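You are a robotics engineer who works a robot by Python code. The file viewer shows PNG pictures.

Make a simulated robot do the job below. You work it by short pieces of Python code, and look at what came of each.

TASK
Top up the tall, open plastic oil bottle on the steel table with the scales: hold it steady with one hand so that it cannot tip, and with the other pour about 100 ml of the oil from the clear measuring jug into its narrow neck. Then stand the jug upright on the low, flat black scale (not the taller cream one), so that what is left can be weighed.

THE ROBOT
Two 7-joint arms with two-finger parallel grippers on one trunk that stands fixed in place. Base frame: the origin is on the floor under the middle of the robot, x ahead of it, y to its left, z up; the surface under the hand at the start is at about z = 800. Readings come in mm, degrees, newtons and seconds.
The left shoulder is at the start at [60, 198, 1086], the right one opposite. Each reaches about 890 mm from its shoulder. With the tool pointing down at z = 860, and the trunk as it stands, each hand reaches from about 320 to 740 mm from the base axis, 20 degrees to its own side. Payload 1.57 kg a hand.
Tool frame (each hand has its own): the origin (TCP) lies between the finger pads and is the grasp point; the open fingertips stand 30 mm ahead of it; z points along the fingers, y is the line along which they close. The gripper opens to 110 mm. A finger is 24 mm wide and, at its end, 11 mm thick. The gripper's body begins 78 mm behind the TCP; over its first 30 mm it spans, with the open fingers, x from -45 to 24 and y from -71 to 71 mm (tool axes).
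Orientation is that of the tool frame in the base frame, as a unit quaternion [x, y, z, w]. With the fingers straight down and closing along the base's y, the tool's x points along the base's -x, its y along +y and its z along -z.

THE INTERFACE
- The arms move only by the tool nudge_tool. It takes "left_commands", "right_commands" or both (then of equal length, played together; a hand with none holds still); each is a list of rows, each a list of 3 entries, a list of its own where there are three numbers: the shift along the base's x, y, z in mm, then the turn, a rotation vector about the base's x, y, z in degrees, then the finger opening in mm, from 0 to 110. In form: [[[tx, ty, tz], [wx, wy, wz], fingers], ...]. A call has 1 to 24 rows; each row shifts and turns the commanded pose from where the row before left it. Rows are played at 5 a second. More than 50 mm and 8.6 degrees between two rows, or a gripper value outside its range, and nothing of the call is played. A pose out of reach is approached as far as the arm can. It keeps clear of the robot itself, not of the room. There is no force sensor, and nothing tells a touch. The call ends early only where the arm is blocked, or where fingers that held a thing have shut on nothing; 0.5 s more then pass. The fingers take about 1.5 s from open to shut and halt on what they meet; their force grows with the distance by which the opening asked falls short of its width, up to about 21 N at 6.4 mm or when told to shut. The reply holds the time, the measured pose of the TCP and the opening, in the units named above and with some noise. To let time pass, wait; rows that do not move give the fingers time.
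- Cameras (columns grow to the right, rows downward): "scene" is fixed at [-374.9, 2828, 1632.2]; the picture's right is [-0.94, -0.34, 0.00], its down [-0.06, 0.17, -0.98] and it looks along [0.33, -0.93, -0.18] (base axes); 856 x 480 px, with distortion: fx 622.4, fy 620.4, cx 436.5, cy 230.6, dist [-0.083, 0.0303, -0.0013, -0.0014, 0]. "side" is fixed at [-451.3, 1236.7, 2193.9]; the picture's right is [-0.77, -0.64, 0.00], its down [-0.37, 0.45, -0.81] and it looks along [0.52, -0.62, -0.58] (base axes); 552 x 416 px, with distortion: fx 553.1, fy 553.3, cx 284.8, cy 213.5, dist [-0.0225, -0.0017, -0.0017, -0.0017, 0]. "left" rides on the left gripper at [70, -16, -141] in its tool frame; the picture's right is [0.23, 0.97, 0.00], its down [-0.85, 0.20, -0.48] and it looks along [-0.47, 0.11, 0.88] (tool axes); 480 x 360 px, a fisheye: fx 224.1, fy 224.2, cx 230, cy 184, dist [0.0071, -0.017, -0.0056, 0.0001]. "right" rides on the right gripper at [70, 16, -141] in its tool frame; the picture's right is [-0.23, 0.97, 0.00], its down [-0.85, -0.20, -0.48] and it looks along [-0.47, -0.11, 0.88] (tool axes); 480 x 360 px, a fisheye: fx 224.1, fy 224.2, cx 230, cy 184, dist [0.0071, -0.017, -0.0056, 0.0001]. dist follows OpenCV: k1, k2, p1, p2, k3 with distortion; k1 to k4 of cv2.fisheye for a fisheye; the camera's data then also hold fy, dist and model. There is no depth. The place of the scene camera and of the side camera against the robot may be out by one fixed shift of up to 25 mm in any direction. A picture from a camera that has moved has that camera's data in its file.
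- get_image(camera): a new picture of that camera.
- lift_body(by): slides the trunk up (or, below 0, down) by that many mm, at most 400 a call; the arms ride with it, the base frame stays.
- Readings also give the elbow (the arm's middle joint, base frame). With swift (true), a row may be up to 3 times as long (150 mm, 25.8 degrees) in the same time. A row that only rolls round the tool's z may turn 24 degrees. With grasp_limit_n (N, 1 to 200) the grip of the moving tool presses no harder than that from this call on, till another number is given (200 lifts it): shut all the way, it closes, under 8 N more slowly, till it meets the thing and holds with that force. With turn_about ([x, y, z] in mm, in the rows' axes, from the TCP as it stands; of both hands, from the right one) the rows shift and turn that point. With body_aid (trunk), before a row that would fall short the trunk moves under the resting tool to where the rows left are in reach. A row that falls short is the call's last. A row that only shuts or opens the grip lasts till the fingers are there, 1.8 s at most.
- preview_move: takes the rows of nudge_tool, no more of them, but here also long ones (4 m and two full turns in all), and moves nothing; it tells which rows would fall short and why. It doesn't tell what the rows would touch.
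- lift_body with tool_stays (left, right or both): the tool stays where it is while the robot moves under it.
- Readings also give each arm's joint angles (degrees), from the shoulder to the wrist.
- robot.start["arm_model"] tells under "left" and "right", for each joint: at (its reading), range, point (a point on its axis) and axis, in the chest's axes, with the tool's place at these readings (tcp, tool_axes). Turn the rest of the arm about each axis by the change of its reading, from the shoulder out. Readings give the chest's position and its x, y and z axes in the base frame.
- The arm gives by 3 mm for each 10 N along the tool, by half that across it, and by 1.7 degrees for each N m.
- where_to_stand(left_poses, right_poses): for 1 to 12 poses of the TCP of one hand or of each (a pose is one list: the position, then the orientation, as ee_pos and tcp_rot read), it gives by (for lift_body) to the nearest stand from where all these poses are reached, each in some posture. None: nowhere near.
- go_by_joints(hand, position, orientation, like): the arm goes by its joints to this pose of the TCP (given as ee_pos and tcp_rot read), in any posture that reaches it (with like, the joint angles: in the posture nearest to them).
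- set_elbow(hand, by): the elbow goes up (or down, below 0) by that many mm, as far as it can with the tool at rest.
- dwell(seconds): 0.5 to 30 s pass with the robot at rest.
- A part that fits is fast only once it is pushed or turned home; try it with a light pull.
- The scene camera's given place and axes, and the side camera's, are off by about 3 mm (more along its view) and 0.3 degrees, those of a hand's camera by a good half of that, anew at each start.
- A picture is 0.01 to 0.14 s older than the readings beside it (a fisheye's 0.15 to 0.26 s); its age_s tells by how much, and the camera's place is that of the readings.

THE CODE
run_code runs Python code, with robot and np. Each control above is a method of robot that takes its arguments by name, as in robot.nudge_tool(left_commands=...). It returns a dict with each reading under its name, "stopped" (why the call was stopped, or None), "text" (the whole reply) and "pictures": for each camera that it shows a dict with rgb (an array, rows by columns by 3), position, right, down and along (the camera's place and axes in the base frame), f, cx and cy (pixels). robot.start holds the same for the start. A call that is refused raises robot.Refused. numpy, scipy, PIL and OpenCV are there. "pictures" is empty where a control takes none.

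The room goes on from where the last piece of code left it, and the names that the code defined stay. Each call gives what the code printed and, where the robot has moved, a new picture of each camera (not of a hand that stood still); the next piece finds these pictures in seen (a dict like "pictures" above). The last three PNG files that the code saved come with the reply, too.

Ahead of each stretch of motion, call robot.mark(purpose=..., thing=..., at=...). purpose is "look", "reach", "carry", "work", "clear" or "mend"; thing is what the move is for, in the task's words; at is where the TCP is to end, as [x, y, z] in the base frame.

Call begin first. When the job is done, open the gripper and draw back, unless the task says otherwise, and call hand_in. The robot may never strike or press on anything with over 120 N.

Request:
begin()

```text
The code runs in /workdir/runs/start0.
clock: 0.0
left_ee_pos: [549.1, 198.0, 1085.3]
left_tcp_rot: [0.0, 1.0, 0.0, -0.001]
left_opening: 109.9
left_joint angles: [-27.7, 26.0, -25.2, 78.2, -9.4, 79.7, 6.3]
left_elbow: [211.0, 228.7, 1353.6]
right_ee_pos: [432.6, -197.9, 1084.9]
right_tcp_rot: [0.0, 1.0, 0.001, -0.001]
right_opening: 110.1
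right_joint angles: [0.5, 3.2, 13.6, 106.2, -20.9, 76.3, 19.1]
right_elbow: [114.3, -295.8, 1373.5]
trunk travel left (down, up): [-534.0, 56.0]
chest position: [0.3, 0.5, 1084.5]
chest axes: [[1.0, 0.0, -0.0016], [0.0, 1.0, 0.0001], [0.0016, -0.0001, 1.0]]
at 0 s; pictures: scene, right, left, side
```

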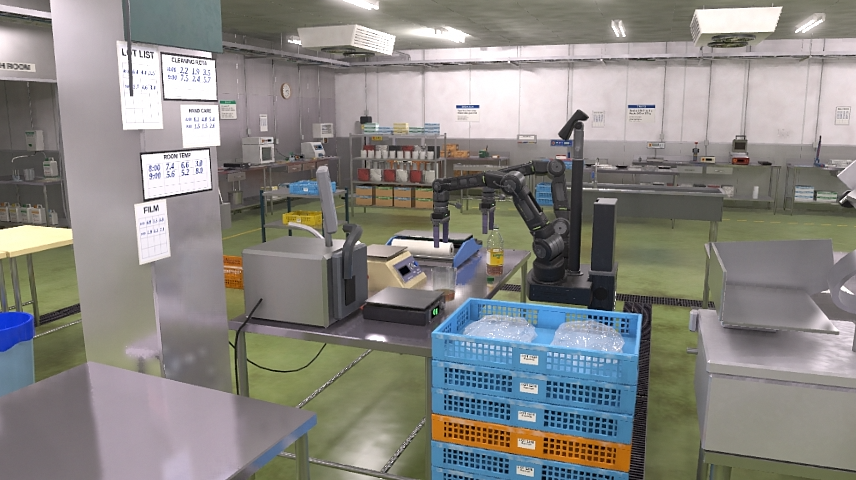

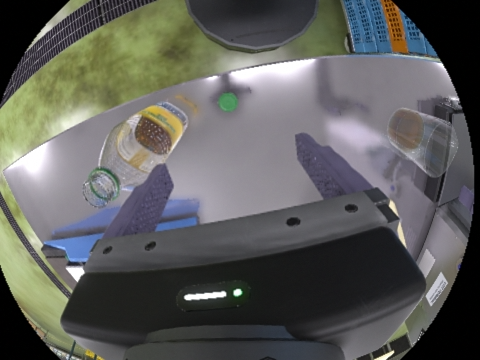

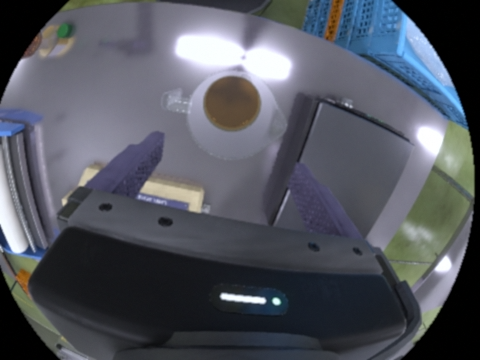

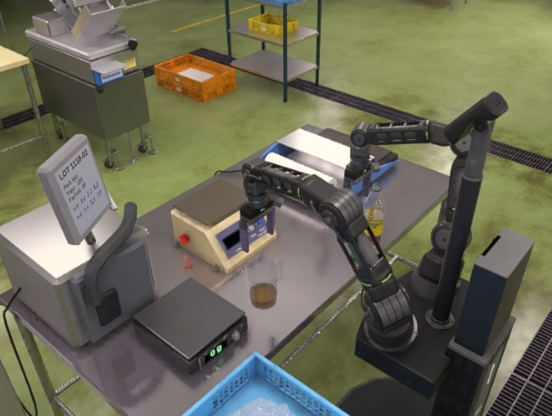

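```python
import cv2, json
from PIL import Image
from scipy.spatial.transform import Rotation as Rot
S=robot.start
print(S.keys())
for k,v in S['pictures'].items():
    print(k,{a:(b if a!='rgb' else b.shape) for a,b in v.items()})
print(S['arm_model'])
def crop(p,box,s,name):
    im=Image.fromarray(p['rgb'] if isinstance(p,dict) else p).crop(box)
    im=im.resize((int(im.width*s),int(im.height*s)),Image.BICUBIC); im.save(name); return im
P=S['pictures']
crop(P['left'],(140,30,330,180),6,'a.png')
crop(P['right'],(60,70,260,230),6,'b.png')
crop(P['side'],(120,150,420,400),4,'c.png')
```

```text
dict_keys(['stopped', 'text', 'clock', 'left_ee_pos', 'left_tcp_rot', 'left_opening', 'left_joint angles', 'left_elbow', 'right_ee_pos', 'right_tcp_rot', 'right_opening', 'right_joint angles', 'right_elbow', 'trunk travel left (down, up)', 'chest position', 'chest axes', 'pictures', 'arm_model'])
scene {'position': array([-374.9, 2828. , 1632.2]), 'right': array([-0.9412, -0.3379,  0.    ]), 'down': array([-0.06  ,  0.1672, -0.9841]), 'along': array([ 0.3326, -0.9262, -0.1777]), 'f': 622.4, 'cx': 436.5, 'cy': 230.6, 'fy': 620.4, 'dist': array([-0.083 ,  0.0303, -0.0013, -0.0014,  0.    ]), 'model': 'radial', 'age_s': 0.086, 'rgb': (480, 856, 3)}
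right {'position': array([ 363.7, -182.1, 1225.9]), 'right': array([2.266e-01, 9.740e-01, 2.000e-04]), 'down': array([ 0.8551, -0.1991,  0.4785]), 'along': array([ 0.4662, -0.1083, -0.878 ]), 'f': 224.1, 'cx': 230.0, 'cy': 184.0, 'fy': 224.2, 'dist': array([ 0.0071, -0.017 , -0.0056,  0.0001]), 'model': 'fisheye', 'age_s': 0.195, 'rgb': (360, 480, 3)}
left {'position': array([ 478.5,  182.9, 1226. ]), 'right': array([-2.281e-01,  9.737e-01,  1.000e-04]), 'down': array([0.855 , 0.2003, 0.4784]), 'along': array([ 0.4659,  0.1092, -0.8781]), 'f': 224.1, 'cx': 230.0, 'cy': 184.0, 'fy': 224.2, 'dist': array([ 0.0071, -0.017 , -0.0056,  0.0001]), 'model': 'fisheye', 'age_s': 0.2, 'rgb': (360, 480, 3)}
side {'position': array([-451.3, 1236.7, 2193.9]), 'right': array([-0.766 , -0.6429,  0.    ]), 'down': array([-0.3742,  0.4458, -0.8132]), 'along': array([ 0.5228, -0.6229, -0.582 ]), 'f': 553.1, 'cx': 284.8, 'cy': 213.5, 'fy': 553.3, 'dist': array([-0.0225, -0.0017, -0.0017, -0.0017,  0.    ]), 'model': 'radial', 'age_s': 0.099, 'rgb': (416, 552, 3)}
{'left': {'at': [-27.66, 25.95, -25.24, 78.24, -9.38, 79.72, 6.35], 'range': [[-129.0, 129.0], [-84.0, 118.0], [-147.0, 147.0], [2.0, 147.0], [-164.0, 164.0], [-81.0, 81.0], [-172.0, 172.0]], 'point': [[58.5, 143.6, -150.3], [58.3, 198.6, 0.3], [94.0, 209.4, 84.8], [210.4, 229.9, 268.7], [322.1, 223.4, 284.9], [545.0, 198.6, 244.7], [545.2, 198.6, 174.7]], 'axis': [[-0.0015, 0.343, 0.9393], [0.4647, 0.832, -0.3031], [-0.3862, -0.1176, -0.9149], [0.0805, 0.9838, -0.1604], [-0.9783, 0.1088, 0.1763], [0.1105, 0.9939, 0.0001], [-0.0023, 0.0002, 1.0]], 'slides': [False, False, False, False, False, False, False], 'tcp': [545.6, 198.6, 1.7], 'tool_axes': [[-1.0, 0.0, -0.0023], [0.0, 1.0, -0.0002], [0.0023, -0.0002, -1.0]]}, 'right': {'at':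 [0.46, 3.24, 13.6, 106.16, -20.89, 76.35, 19.14], 'range': [[-129.0, 129.0], [-84.0, 118.0], [-147.0, 147.0], [2.0, 147.0], [-164.0, 164.0], [-81.0, 81.0], [-172.0, 172.0]], 'point': [[58.5, -143.3, -150.2], [58.3, -198.3, 0.4], [63.4, -229.9, 87.0], [110.3, -295.4, 290.2], [220.4, -270.8, 297.9], [429.7, -198.3, 244.6], [429.8, -198.3, 174.6]], 'axis': [[0.0015, 0.3428, -0.9394], [0.0075, 0.9394, 0.3428], [0.055, -0.3427, 0.9379], [-0.2275, 0.9103, 0.3459], [0.9185, 0.3186, -0.2342], [-0.3278, 0.9447, -0.0008], [0.0021, -0.0001, -1.0]], 'slides': [False, False, False, False, False, False, False], 'tcp': [430.2, -198.3, 1.6], 'tool_axes': [[-1.0, 0.0, -0.0021], [0.0, 1.0, -0.0001], [0.0021, -0.0001, -1.0]]}}
at 0 s; pictures: a.png, b.png, c.png
```

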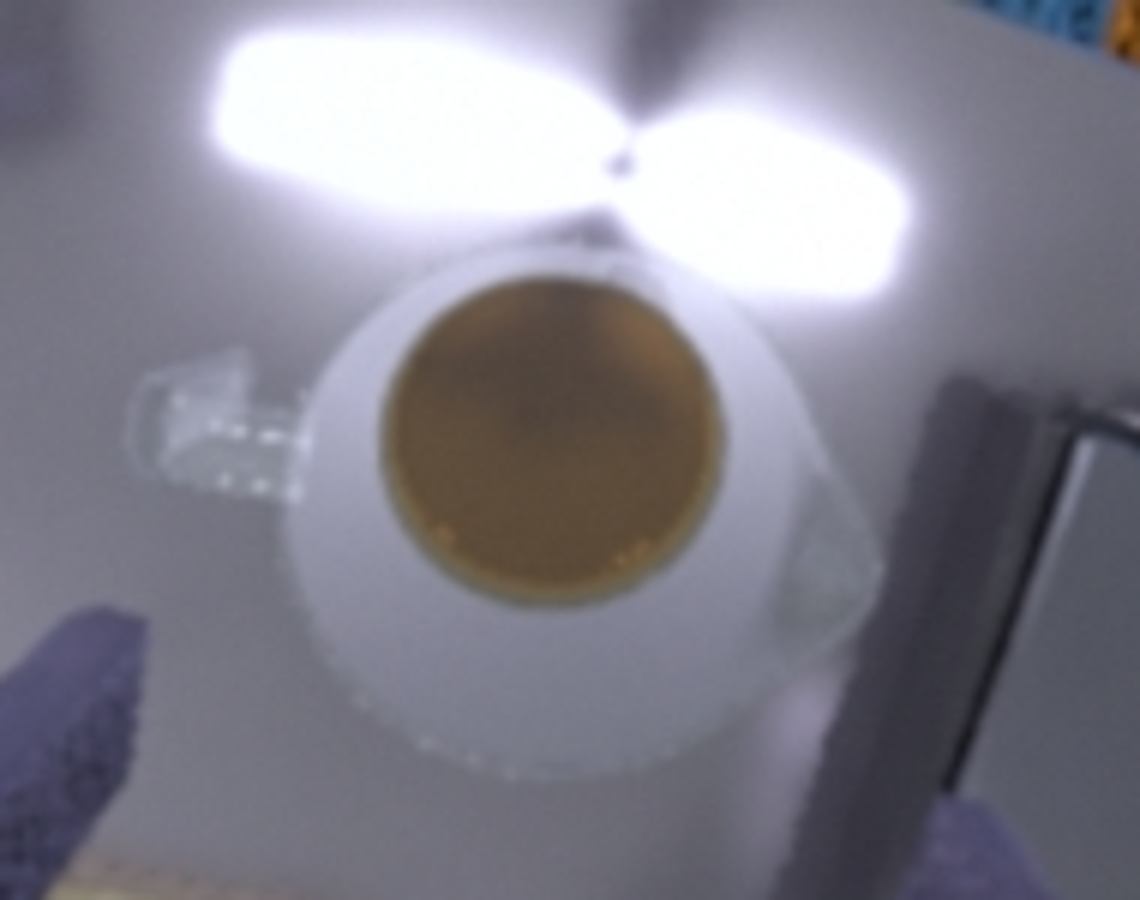

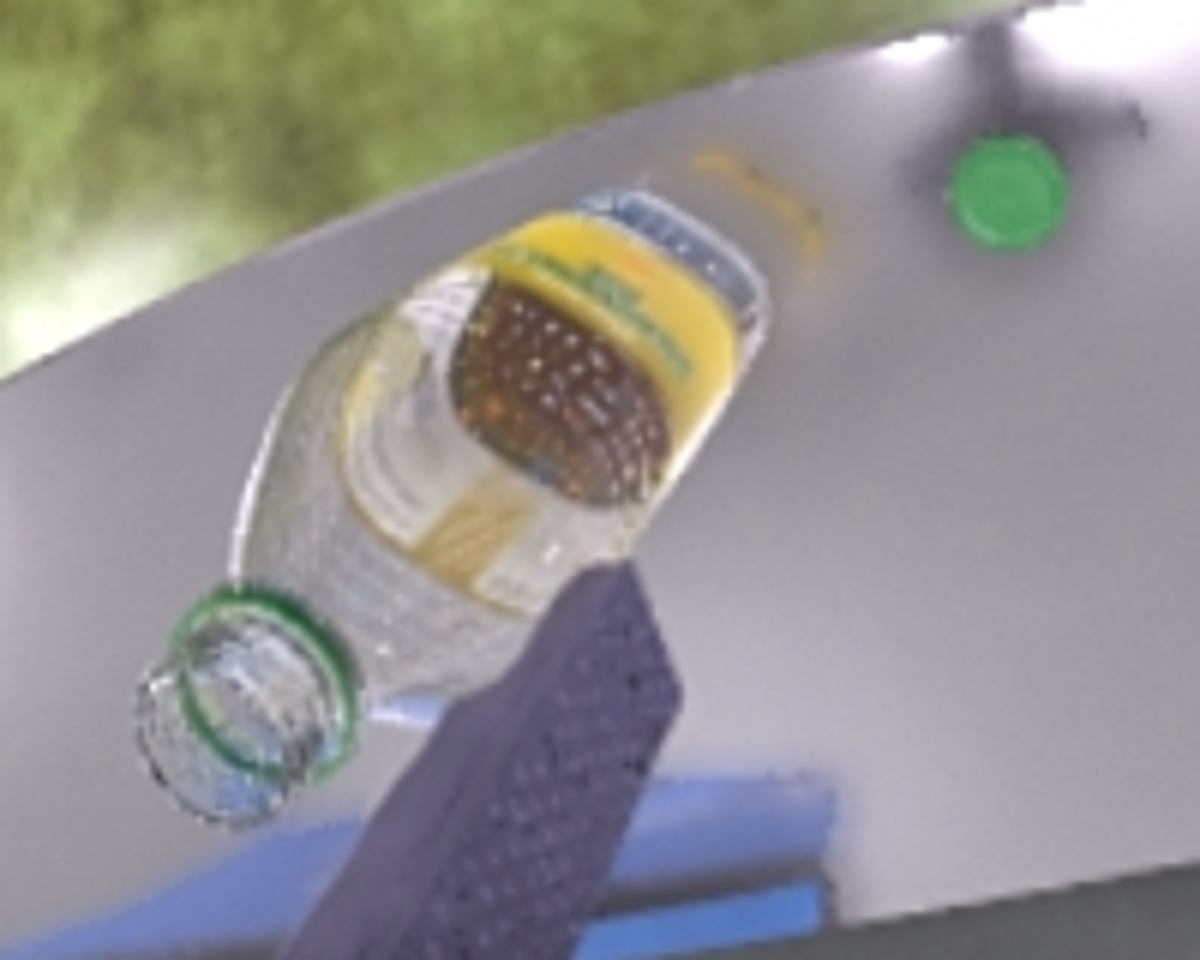

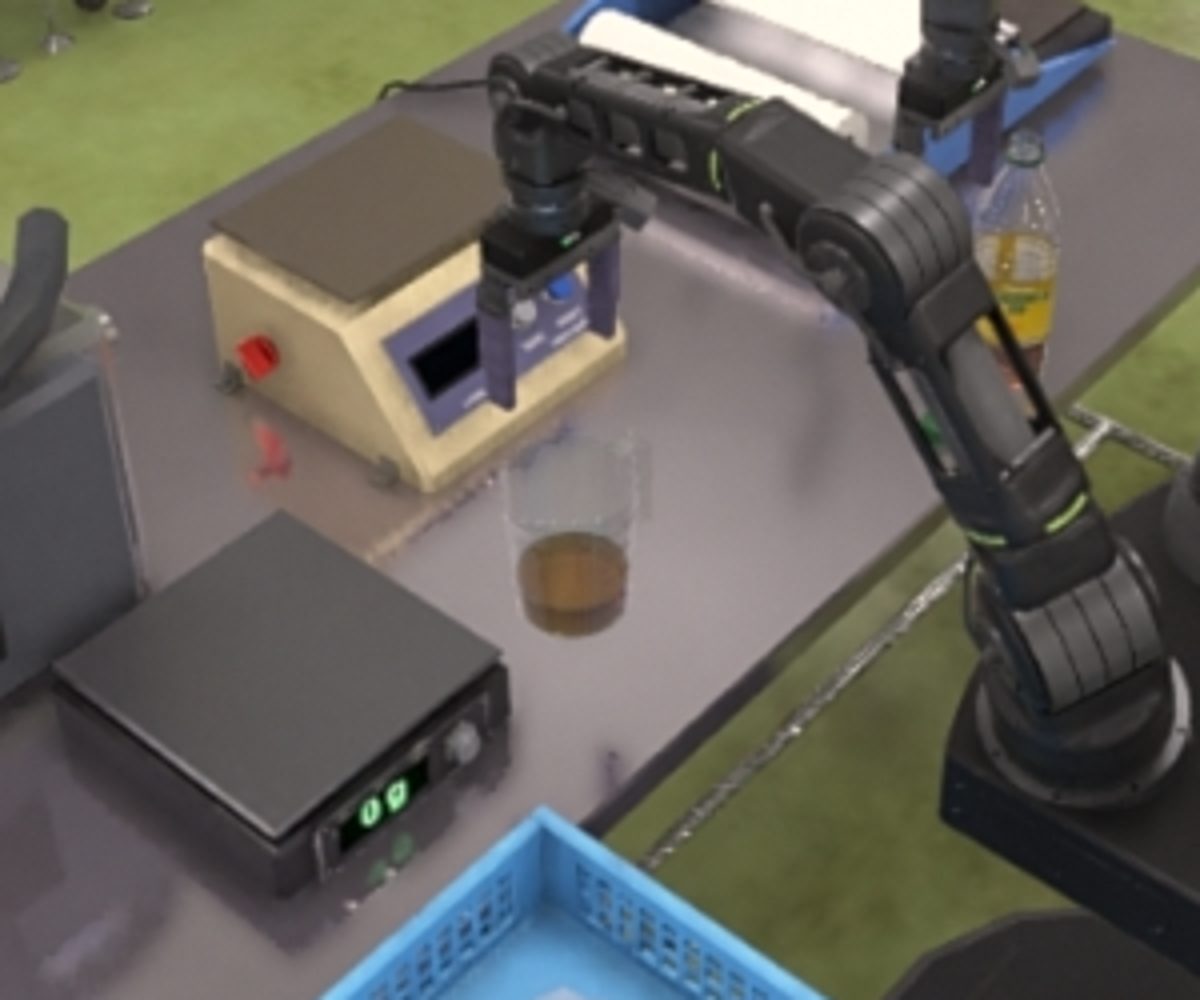

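```python
def avg(cam,n=8):
    ps=[robot.get_image(camera=cam)['pictures'][cam] for i in range(n)]
    p=dict(ps[-1]); p['f32']=np.mean([q['rgb'].astype(np.float32) for q in ps],0); p['rgb']=p['f32'].round().astype(np.uint8)
    for k in ['position','right','down','along']:
        p[k]=np.mean([q[k] for q in ps],0)
    return p
def K(p): return np.array([[p['f'],0,p['cx']],[0,p['fy'],p['cy']],[0,0,1.]])
def Rc(p): return np.stack([p['right'],p['down'],p['along']])
def proj(p,X):
    X=np.atleast_2d(np.array(X,float)); Xc=(X-p['position'])@Rc(p).T
    if p['model']=='fisheye':
        r=np.hypot(Xc[:,0],Xc[:,1]); th=np.arctan2(r,Xc[:,2]); k=p['dist']
        td=th*(1+k[0]*th**2+k[1]*th**4+k[2]*th**6+k[3]*th**8)
        return np.stack([p['cx']+p['f']*td*Xc[:,0]/np.maximum(r,1e-9),p['cy']+p['fy']*td*Xc[:,1]/np.maximum(r,1e-9)],1)
    return cv2.projectPoints(Xc.reshape(-1,1,3),np.zeros(3),np.zeros(3),K(p),np.array(p['dist']))[0].reshape(-1,2)
def ray(p,uv):
    uv=np.array(uv,float)
    if p['model']=='fisheye':
        x=(uv[0]-p['cx'])/p['f']; y=(uv[1]-p['cy'])/p['fy']; td=np.hypot(x,y); k=p['dist']; th=td
        for i in range(30): th=td/(1+k[0]*th**2+k[1]*th**4+k[2]*th**6+k[3]*th**8)
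        d=np.array([np.sin(th)*x/td,np.sin(th)*y/td,np.cos(th)])
    else:
        q=cv2.undistortPoints(uv.reshape(1,1,2),K(p),np.array(p['dist'])).ravel(); d=np.array([q[0],q[1],1]); d/=np.linalg.norm(d)
    return Rc(p).T@d
def onz(p,uv,z):
    d=ray(p,uv); return p['position']+d*(z-p['position'][2])/d[2]
def tri(obs):
    A=np.zeros((3,3));b=np.zeros(3)
    for p,uv in obs:
        d=ray(p,uv); M=np.eye(3)-np.outer(d,d); A+=M; b+=M@p['position']
    X=np.linalg.solve(A,b)
    return X,[np.round(proj(p,X)[0]-uv,1) for p,uv in obs]
def view(p,box,s,name,curves=(),stretch=False,grid=True):
    a=p.get('f32',p['rgb']).astype(np.float32)[box[1]:box[3],box[0]:box[2]]
    if stretch:
        lo,hi=np.percentile(a,[1,99]) if stretch is True else stretch
        a=(a-lo)/(hi-lo)*255
    a=cv2.resize(a,None,fx=s,fy=s,interpolation=cv2.INTER_CUBIC).clip(0,255).astype(np.uint8).copy()
    f=lambda uv:(np.array(uv)-box[:2]+0.5)*s-0.5
    if grid:
        st=10 if s>=4 else 20
        for u in range((box[0]//st+1)*st,box[2],st):
            x=int(f([u,0])[0]); cv2.line(a,(x,0),(x,8),(255,255,0),1); cv2.putText(a,str(u),(x-12,20),0,0.38,(255,255,0),1)
        for v in range((box[1]//st+1)*st,box[3],st):
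            y=int(f([0,v])[1]); cv2.line(a,(0,y),(8,y),(255,255,0),1); cv2.putText(a,str(v),(10,y+4),0,0.38,(255,255,0),1)
    cols=[(255,0,0),(0,255,0),(0,255,255),(255,0,255),(255,160,0)]
    for i,c in enumerate(curves):
        for q in f(proj(p,c)):
            if np.all(np.abs(q)<5000): cv2.circle(a,(int(round(q[0])),int(round(q[1]))),1,cols[i%5],-1)
    Image.fromarray(a).save(name)
def pix(box,s,xy): return (np.array(xy,float)+0.5)/s-0.5+np.array(box[:2])
def circ(c,r,n=48):
    t=np.linspace(0,2*np.pi,n,endpoint=False); return np.array(c)+np.stack([r*np.cos(t),r*np.sin(t),0*t],1)
A0={c:avg(c,10) for c in ['left','right','side','scene']}
view(A0['right'],(370,90,480,200),10,'a.png',stretch=True)
view(A0['side'],(230,245,300,320),14,'b.png',stretch=True)
view(A0['scene'],(400,215,520,315),10,'c.png')
print(robot.get_image(camera='side')['text'])
```

```text
taken
at 0 s; pictures: a.png, b.png, c.png
```

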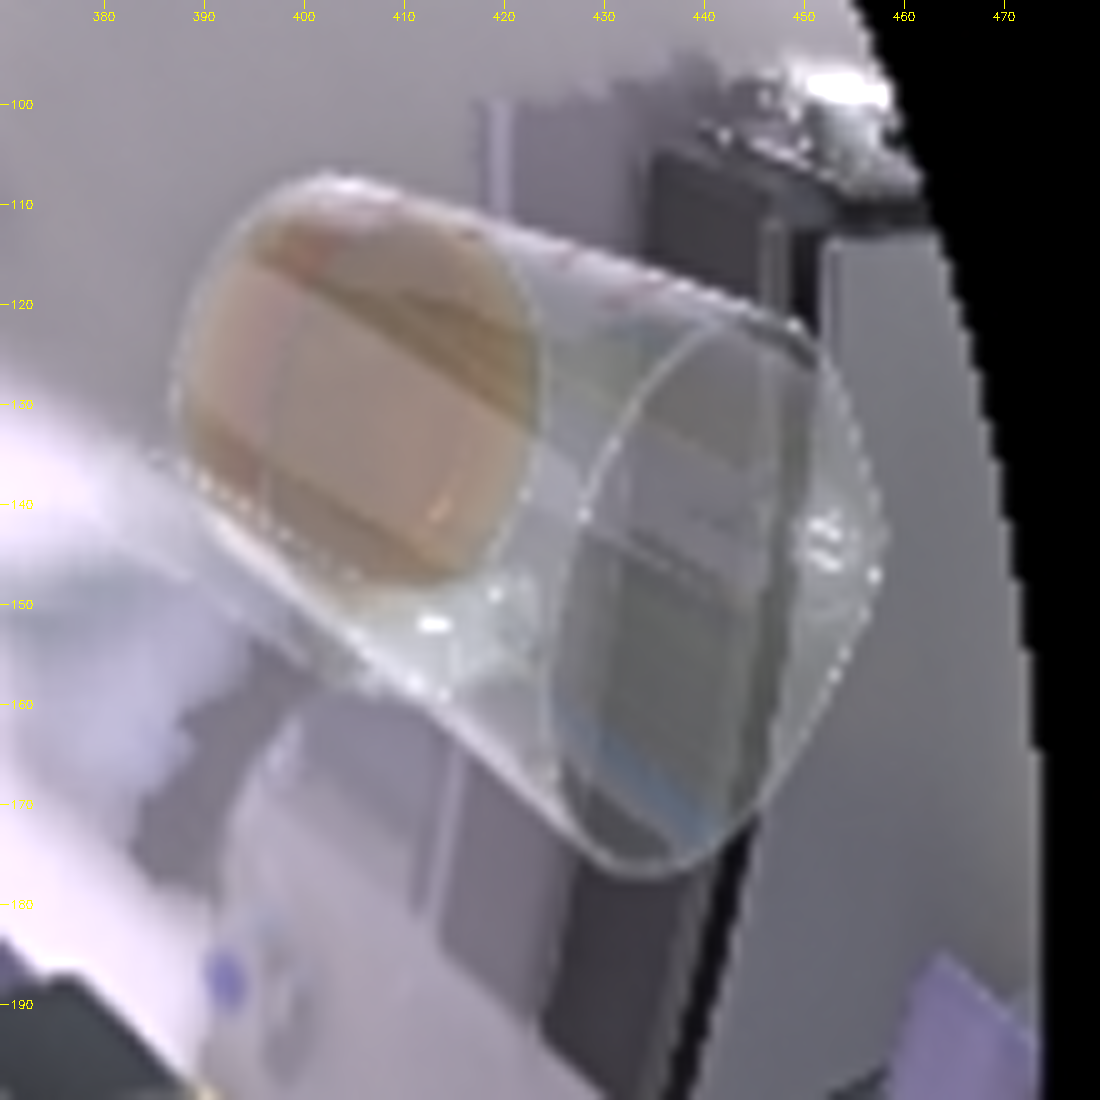

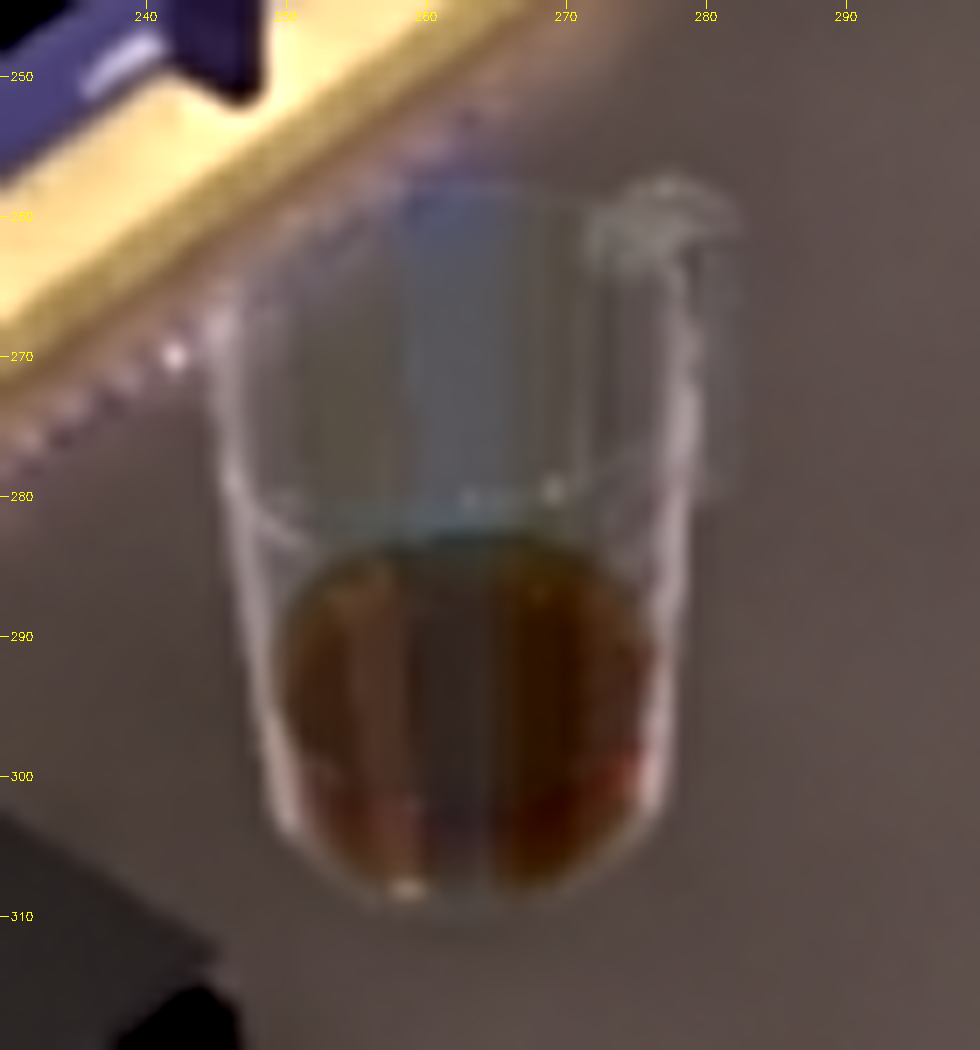

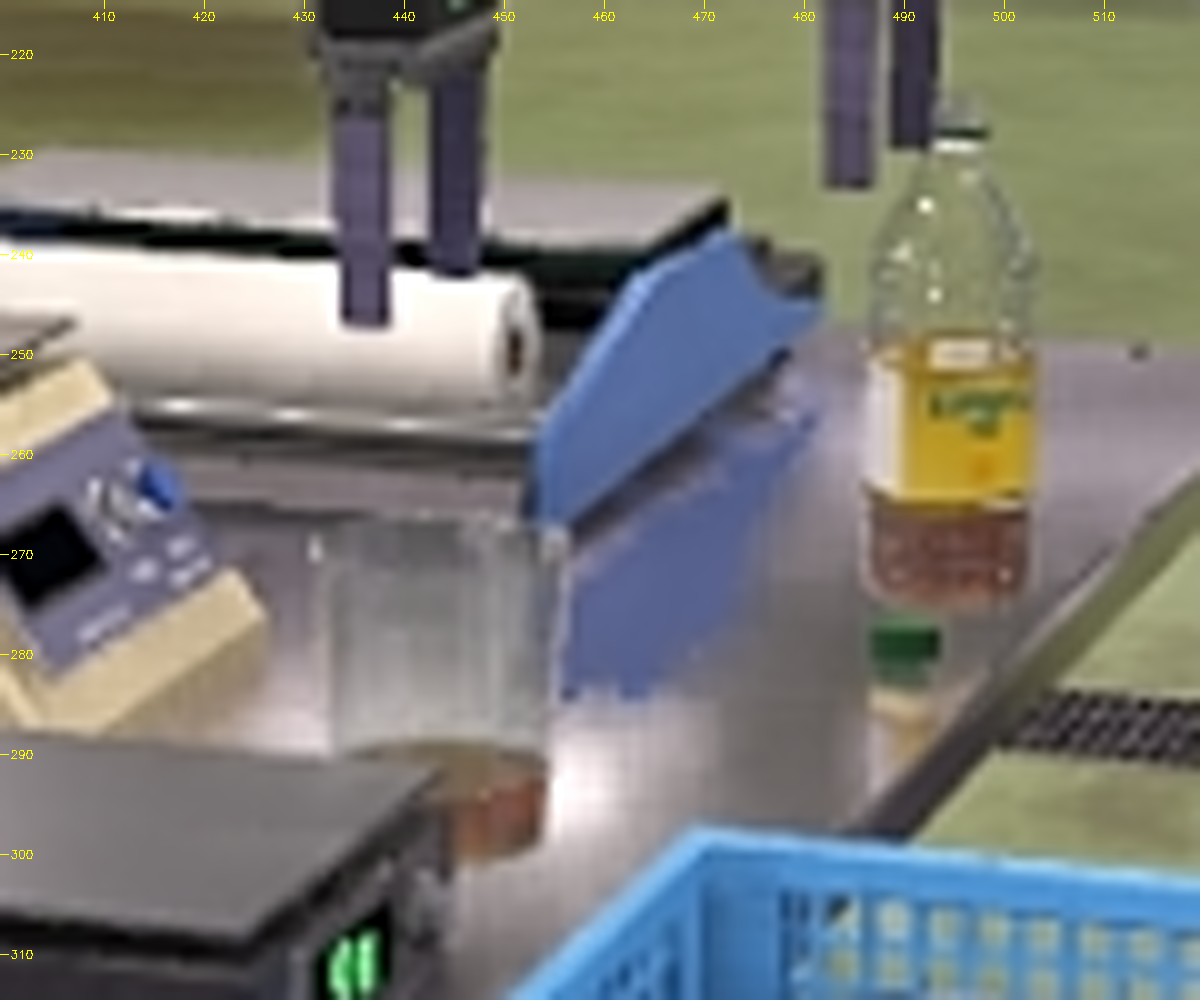

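```python
L0,R0,SD,SC=A0['left'],A0['right'],A0['side'],A0['scene']
print('cap',tri([(L0,(64.5,30)),(R0,pix((60,70),6,(1008,193)))]))
print('oil c',tri([(L0,pix((140,30),6,(553,441))),(R0,(409.8,130))]))
print('rim c',tri([(L0,pix((140,30),6,(553,510))),(R0,(439.5,148.5))]))
print('spout',tri([(L0,pix((140,30),6,(882,575))),(R0,(458,144.5))]))
print('mouth',tri([(SD,pix((120,150),4,(1026,140))),(R0,pix((60,70),6,(215,745))),(SC,(495.5,224))]))
print('cap',tri([(SC,(490,278)),(R0,pix((60,70),6,(1008,193)))]))
fl=np.array([[549.1,198+60,1055.3],[549.1,198-60,1055.3],[432.6,-198+60,1055],[432.6,-198-60,1055]])
print(proj(SC,fl),proj(SD,fl))
view(L0,(150,55,300,170),8,'a.png',stretch=(50,190))
view(SD,(330,140,410,260),9,'b.png')
view(L0,(0,0,120,100),9,'c.png')
```

```text
cap (array([ 415.14052385, -198.35698016,  809.7910975 ]), [array([-0.4,  0.7]), array([ 0.1, -0.9])])
oil c (array([529.86165492, 198.60100908, 833.46349781]), [array([ 0.3, -0.6]), array([-0. ,  0.5])])
rim c (array([531.87272657, 197.58800952, 938.58296113]), [array([-0.1,  0.2]), array([ 0. , -0.1])])
spout (array([527.76302885, 269.14990559, 945.31458783]), [array([-0.6,  0.9]), array([ 0.2, -0.6])])
mouth (array([ 419.37189443, -318.76505981, 1080.17445057]), [array([-2.5, -1.4]), array([-4.4, -3.9]), array([0.9, 0.8])])
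cap (array([ 416.75557676, -198.32623729,  819.70089316]), [array([0.2, 0.1]), array([0.3, 0.7])])
[[436.21691799 248.95912167]
 [444.9251413  243.96625526]
 [484.80020588 235.29840179]
 [490.93764974 231.28352096]] [[242.56039018 249.00498955]
 [267.0670518  231.77005381]
 [342.46834807 208.62113637]
 [361.08693658 194.40552731]]
at 0 s; pictures: a.png, b.png, c.png
```

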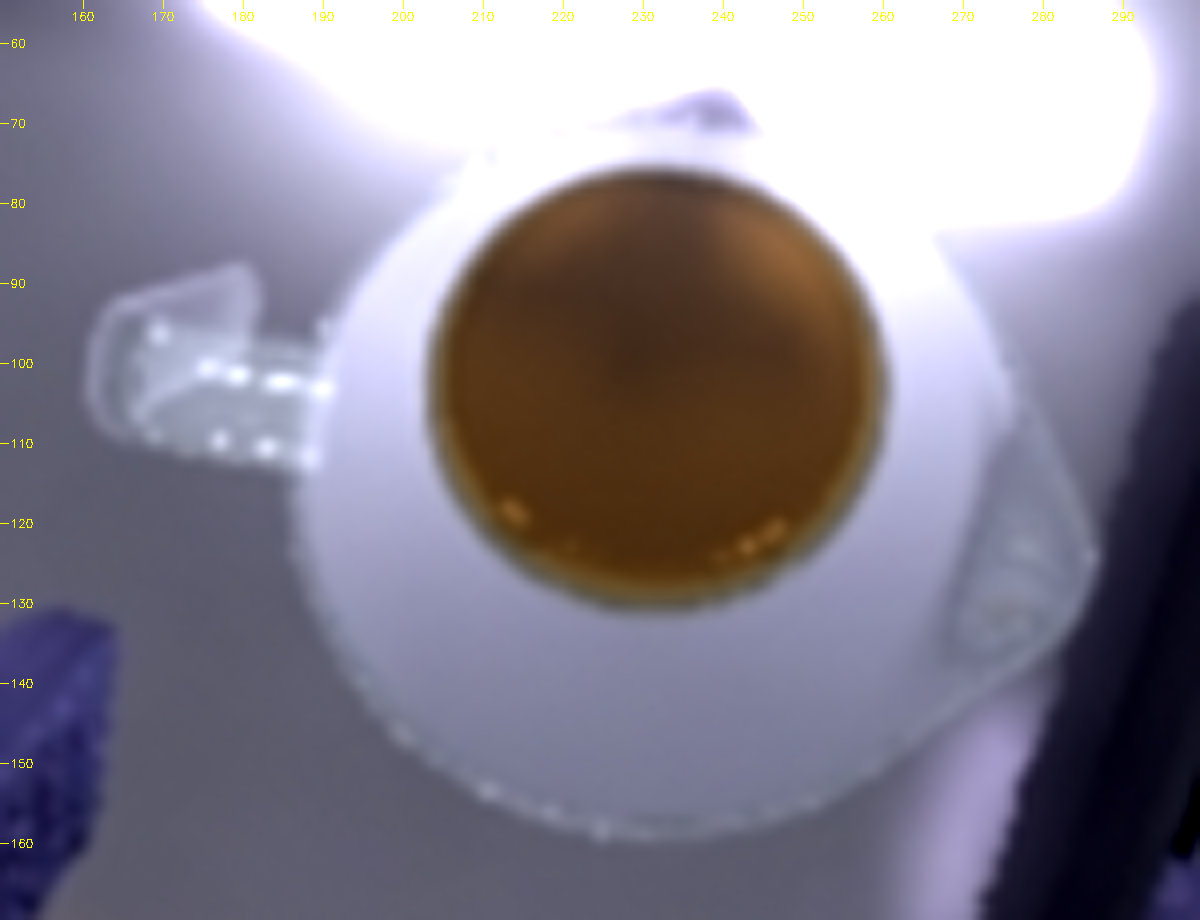

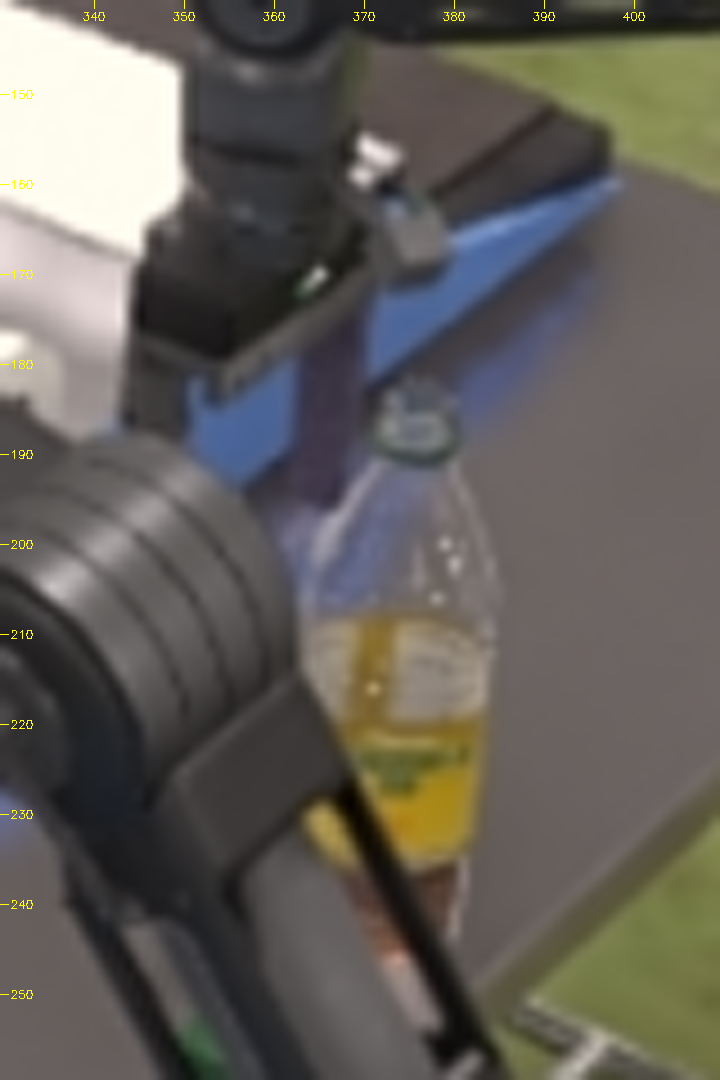

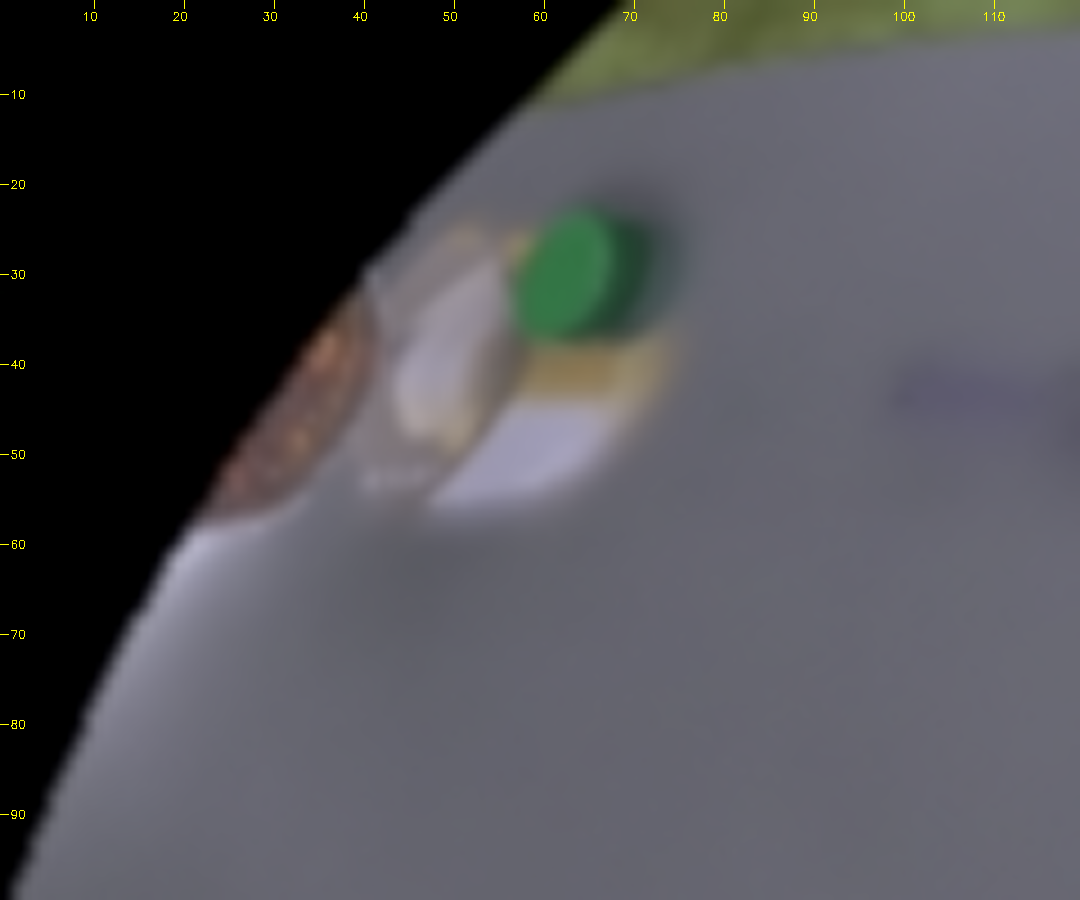

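```python
from scipy.optimize import least_squares
def sh(p,s): q=dict(p); q['position']=p['position']+s; return q
oSC=np.array([(436.3,247),(445,242),(484.5,233.3),(490.7,229.4)]); oSD=np.array([(245.3,250.8),(270,233.2),(364.4,195.4)])
r=least_squares(lambda s:np.r_[(proj(sh(SC,s),fl)-oSC).ravel(),(proj(sh(SD,s),fl[[0,1,3]])-oSD).ravel(),s/40],np.zeros(3)); print(r.x,r.fun.round(1))
SH=r.x; SCs,SDs=sh(SC,SH),sh(SD,SH)
print('ring',tri([(SDs,(375.7,188)),(R0,pix((60,70),6,(268,685))),(SCs,(495.5,227.5))]))
print('mouth',tri([(SDs,(376,184.3)),(R0,pix((60,70),6,(215,745))),(SCs,(495.5,223.7))]))
print('cap',tri([(SCs,(490,277)),(R0,pix((60,70),6,(1008,193))),(L0,(62,30.3))]))
bL=(150,55); 
rimL=[pix(bL,8,q) for q in [(293,520),(297,570),(320,635),(355,690),(400,740),(485,795),(550,820),(605,836),(680,838),(760,822),(830,797),(305,420),(330,335),(370,275),(420,225)]]
rimR=[pix((370,90),10,q) for q in [(583,515),(615,443),(660,378),(710,332),(558,600),(548,690),(555,790),(590,857),(640,876),(700,860),(750,818)]]
def cres(p,uvs,c,r):
    C=proj(p,circ(c,r,720)); cc=C.mean(0); out=[]
    for uv in uvs:
        d=np.linalg.norm(C-uv,axis=1); i=d.argmin(); t=C[(i+1)%720]-C[i-1]; n=np.array([t[1],-t[0]])/np.linalg.norm(t); out.append((uv-C[i])@n)
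    return np.array(out)
r=least_squares(lambda x:np.r_[cres(L0,rimL,x[:3],x[3]),cres(R0,rimR,x[:3],x[3])],[531,198,940,57],diff_step=1e-4); print('rim',r.x,r.fun.round(1)); rim=r.x
oilL=[pix(bL,8,q) for q in [(427,380),(445,470),(490,545),(560,595),(660,614),(750,597),(830,537),(875,460),(888,380),(865,285),(810,215),(740,178),(660,165),(570,180),(495,228),(445,300)]]
oilR=[pix((370,90),10,q) for q in [(543,380),(535,320),(505,255),(535,450),(515,515),(480,570),(420,592)]]
r=least_squares(lambda x:np.r_[cres(L0,oilL,x[:3],x[3]),cres(R0,oilR,x[:3],x[3])],[531,198,840,47],diff_step=1e-4); print('oil',r.x,r.fun.round(1)); oil=r.x
baseR=[pix((370,90),10,q) for q in [(172,400),(178,340),(200,280),(240,222),(290,185),(180,455)]]
r=least_squares(lambda x:cres(R0,baseR,[oil[0],oil[1],x[0]],x[1]),[800,47],diff_step=1e-4); print('base',r.x,r.fun.round(1))
cv=[circ(rim[:3],rim[3]),circ(oil[:3],oil[3]),circ([oil[0],oil[1],800],46)]
view(R0,(370,90,480,200),10,'a.png',cv,stretch=True)
view(SDs,(230,245,300,320),14,'b.png',cv,stretch=True)
view(SCs,(400,215,520,315),10,'c.png',cv)
```

```text
[ 8.6106351  -1.88604379 -4.87021034] [ 1.6  1.1  1.5  1.1  1.9  1.2  1.8  1.1 -1.3 -1.6 -1.4 -1.3 -1.5 -1.
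  0.2 -0.  -0.1]
ring (array([ 426.22793823, -322.84920252, 1057.07778683]), [array([-1.9, -0.8]), array([-1.6,  1. ]), array([1.3, 0.7])])
mouth (array([ 425.56076195, -320.48096647, 1076.97547279]), [array([-1.9, -1.2]), array([-1. ,  0.6]), array([1.3, 0.8])])
cap (array([ 418.57923798, -196.21912828,  821.27855268]), [array([1.3, 0.2]), array([1.6, 1.5]), array([-0.6,  1.5])])
rim [534.32517998 197.83665326 944.09679003  57.90773607] [-0.1 -0.6 -0.6 -0.3 -0.1  0.4  0.5 -0.   0.   0.2 -0.2  0.7  0.1  0.2
  0.2 -0.  -0.1 -0.1 -0.5  0.   0.3  0.1 -0.1  0.  -0.2 -0.2]
oil [531.20563621 198.59182021 836.9411151   49.88692128] [ 0.   0.3 -0.2 -0.4 -0.2 -0.3  0.1  0.3  0.2 -0.1 -0.3  0.   0.2 -0.
 -0.1 -0.  -0.2 -0.1  0.1 -0.2 -0.4 -0.5  1.8]
base [798.51362107  47.66758796] [-0.2 -0.1  0.1  0.2 -0.  -0.1]
at 0 s; pictures: a.png, b.png, c.png
```

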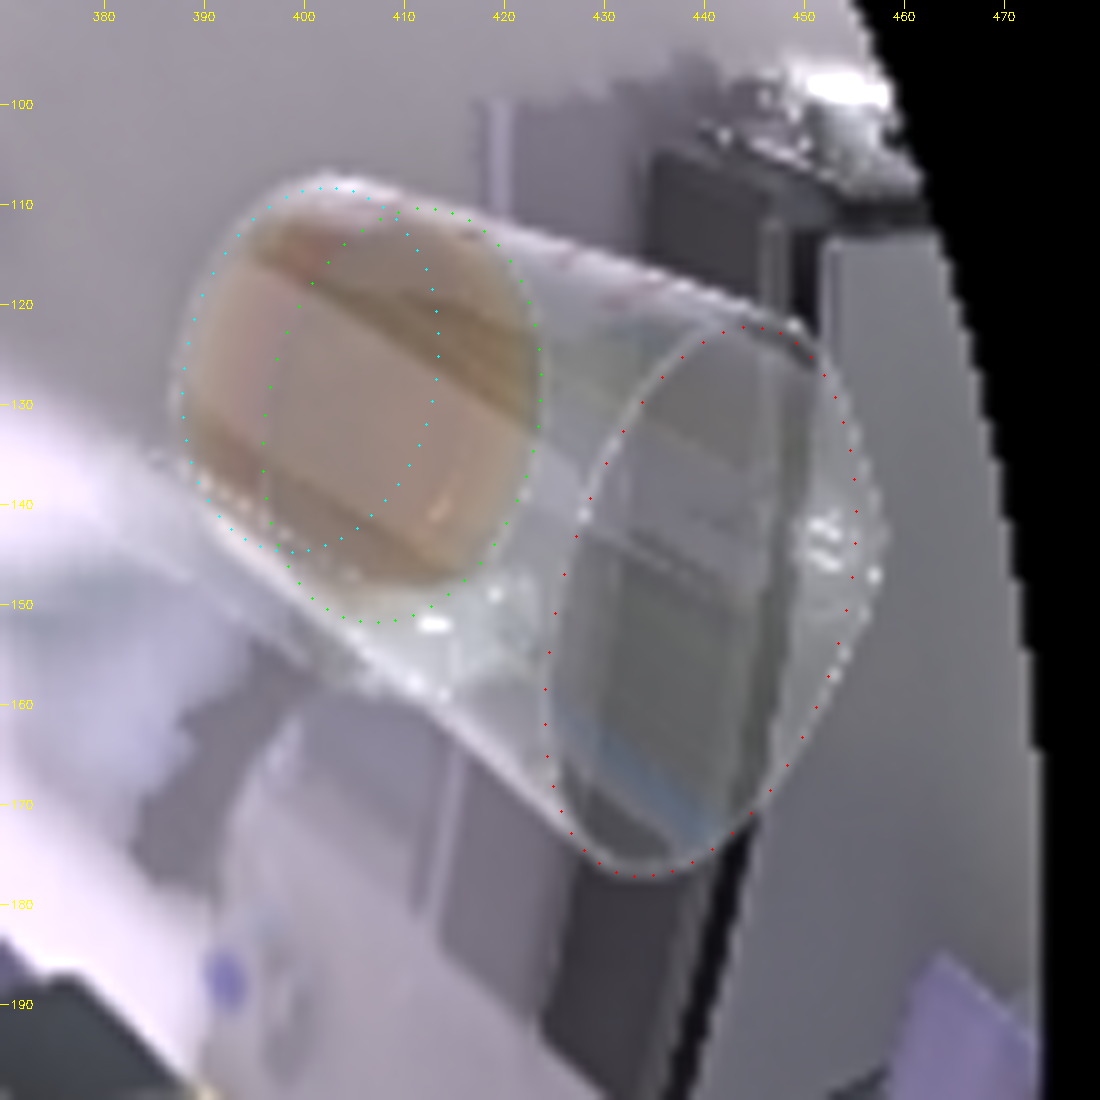

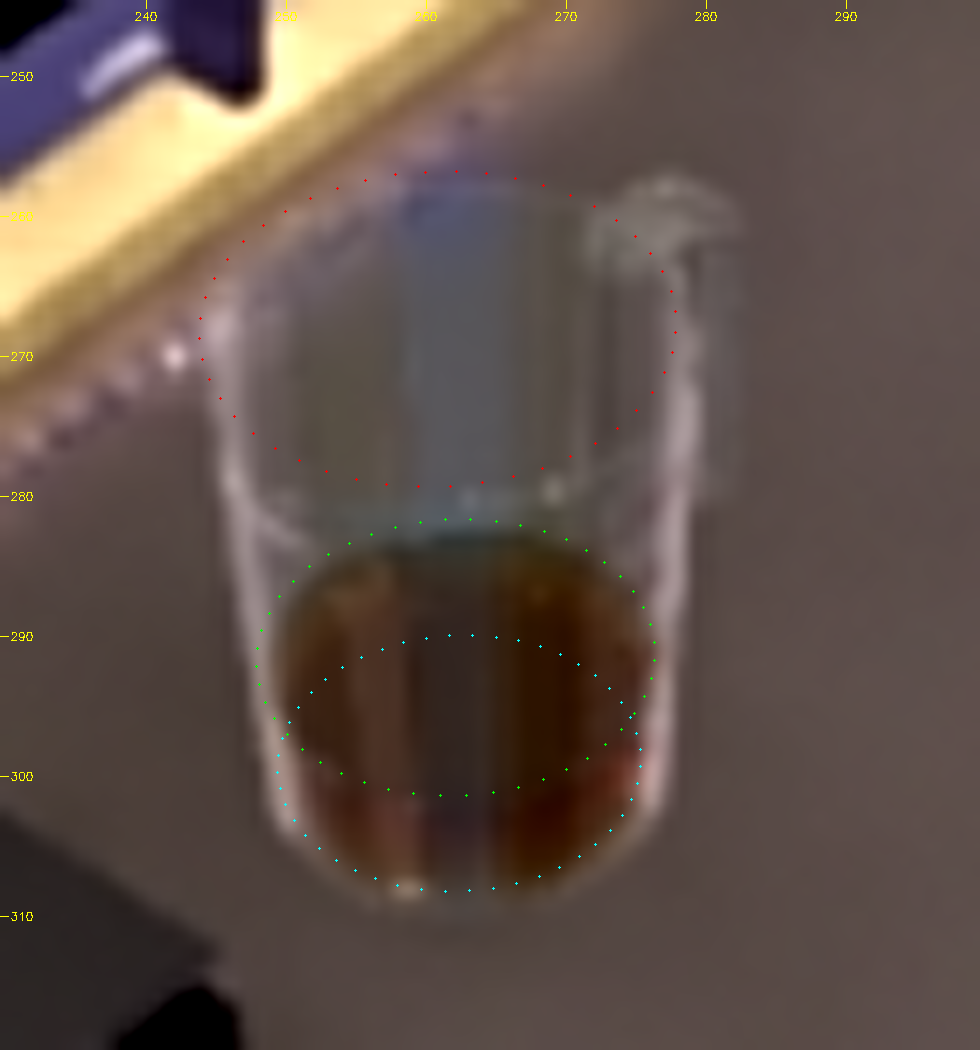

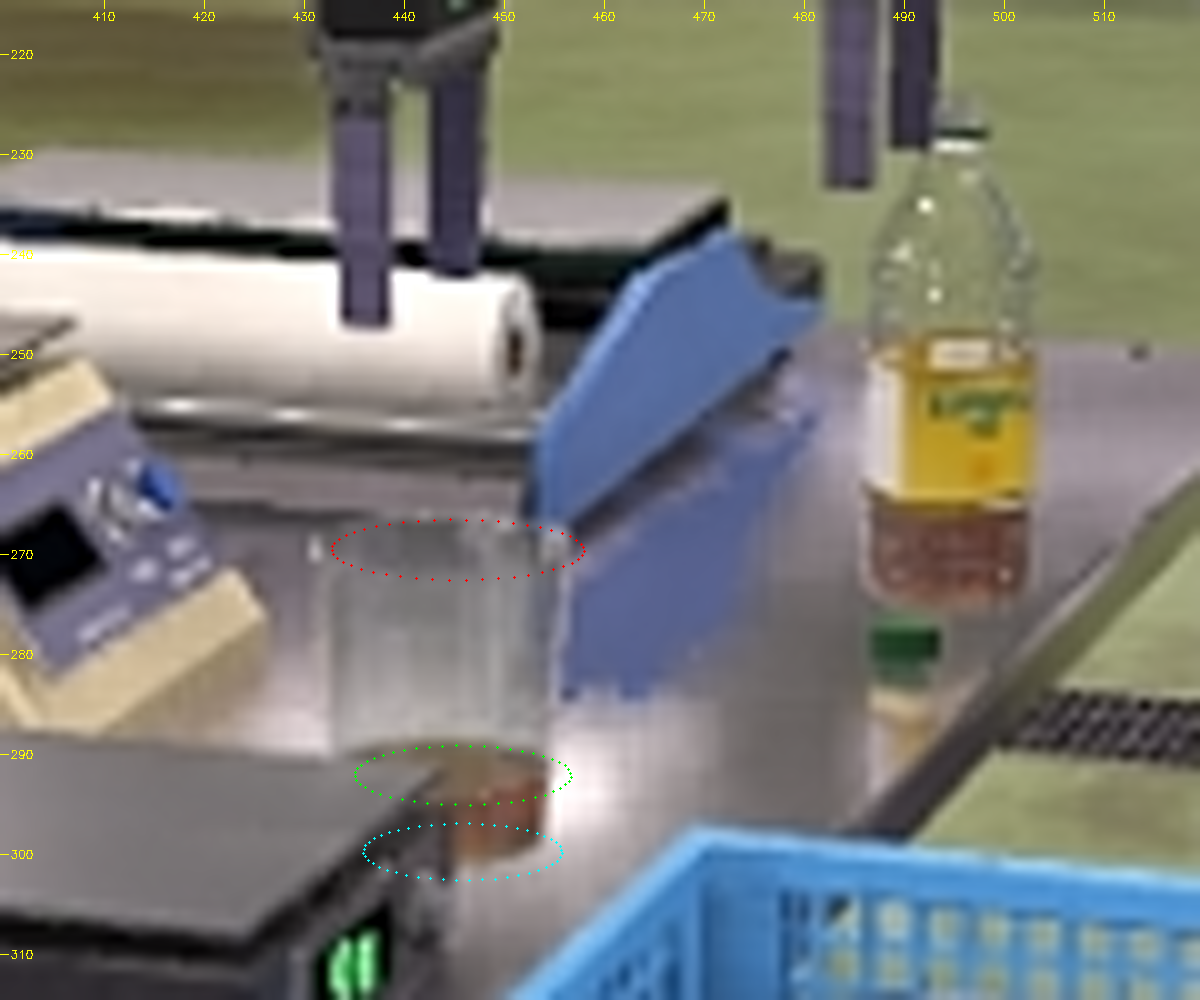

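```python
def shpx(p,d): q=dict(p); q['cx']=p['cx']+d[0]; q['cy']=p['cy']+d[1]; return q
dSC=(oSC-proj(SC,fl)).mean(0); dSD=(oSD-proj(SD,fl[[0,1,3]])).mean(0); print(dSC,dSD)
SCs,SDs=shpx(SC,dSC),shpx(SD,dSD)
print('ring',tri([(SDs,(375.7,188)),(R0,pix((60,70),6,(268,685))),(SCs,(495.5,227.5))]))
print('mouth',tri([(SDs,(376,184.3)),(R0,pix((60,70),6,(215,745))),(SCs,(495.5,223.7))]))
print('cap',tri([(SCs,(490,277)),(R0,pix((60,70),6,(1008,193))),(L0,(62,30.3))]))
b=np.array([421.5,-322.5])
cv=[circ([*b,1075],14.5),circ([*b,1056],17),circ([*b,938],43),circ([*b,850],43),circ([*b,800],40)]
view(R0,(70,85,200,215),8,'a.png',cv)
view(SCs,(470,215,520,285),14,'b.png',cv)
# black scale top corners
for l,s in [((320,101),(501,655)),((413,146),(274,836))]:
    print('scale corner',tri([(L0,l),(SDs,pix((120,150),4,s))]))
view(L0,(260,60,460,280),5,'c.png')
```

```text
[-0.09497872 -1.95182492] [2.99520714 1.40647644]
ring (array([ 426.32654663, -325.66769097, 1054.85306082]), [array([-0.3,  0.9]), array([-2.6,  0.5]), array([-0.2, -0.2])])
mouth (array([ 425.75063568, -323.58811365, 1074.7112184 ]), [array([-0.3,  0.4]), array([-2.1,  0.1]), array([-0.2, -0. ])])
cap (array([ 415.95599822, -198.91352492,  815.70049123]), [array([ 0.3, -0.2]), array([-0.1,  0.1]), array([0.3, 0.6])])
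scale corner (array([484.69186953, 337.20994873, 870.41082675]), [array([0.4, 1.6]), array([0.8, 0.2])])
scale corner (array([487.12323506, 586.24726419, 872.06774295]), [array([-0., -0.]), array([-0., -0.])])
at 0 s; pictures: a.png, b.png, c.png
```

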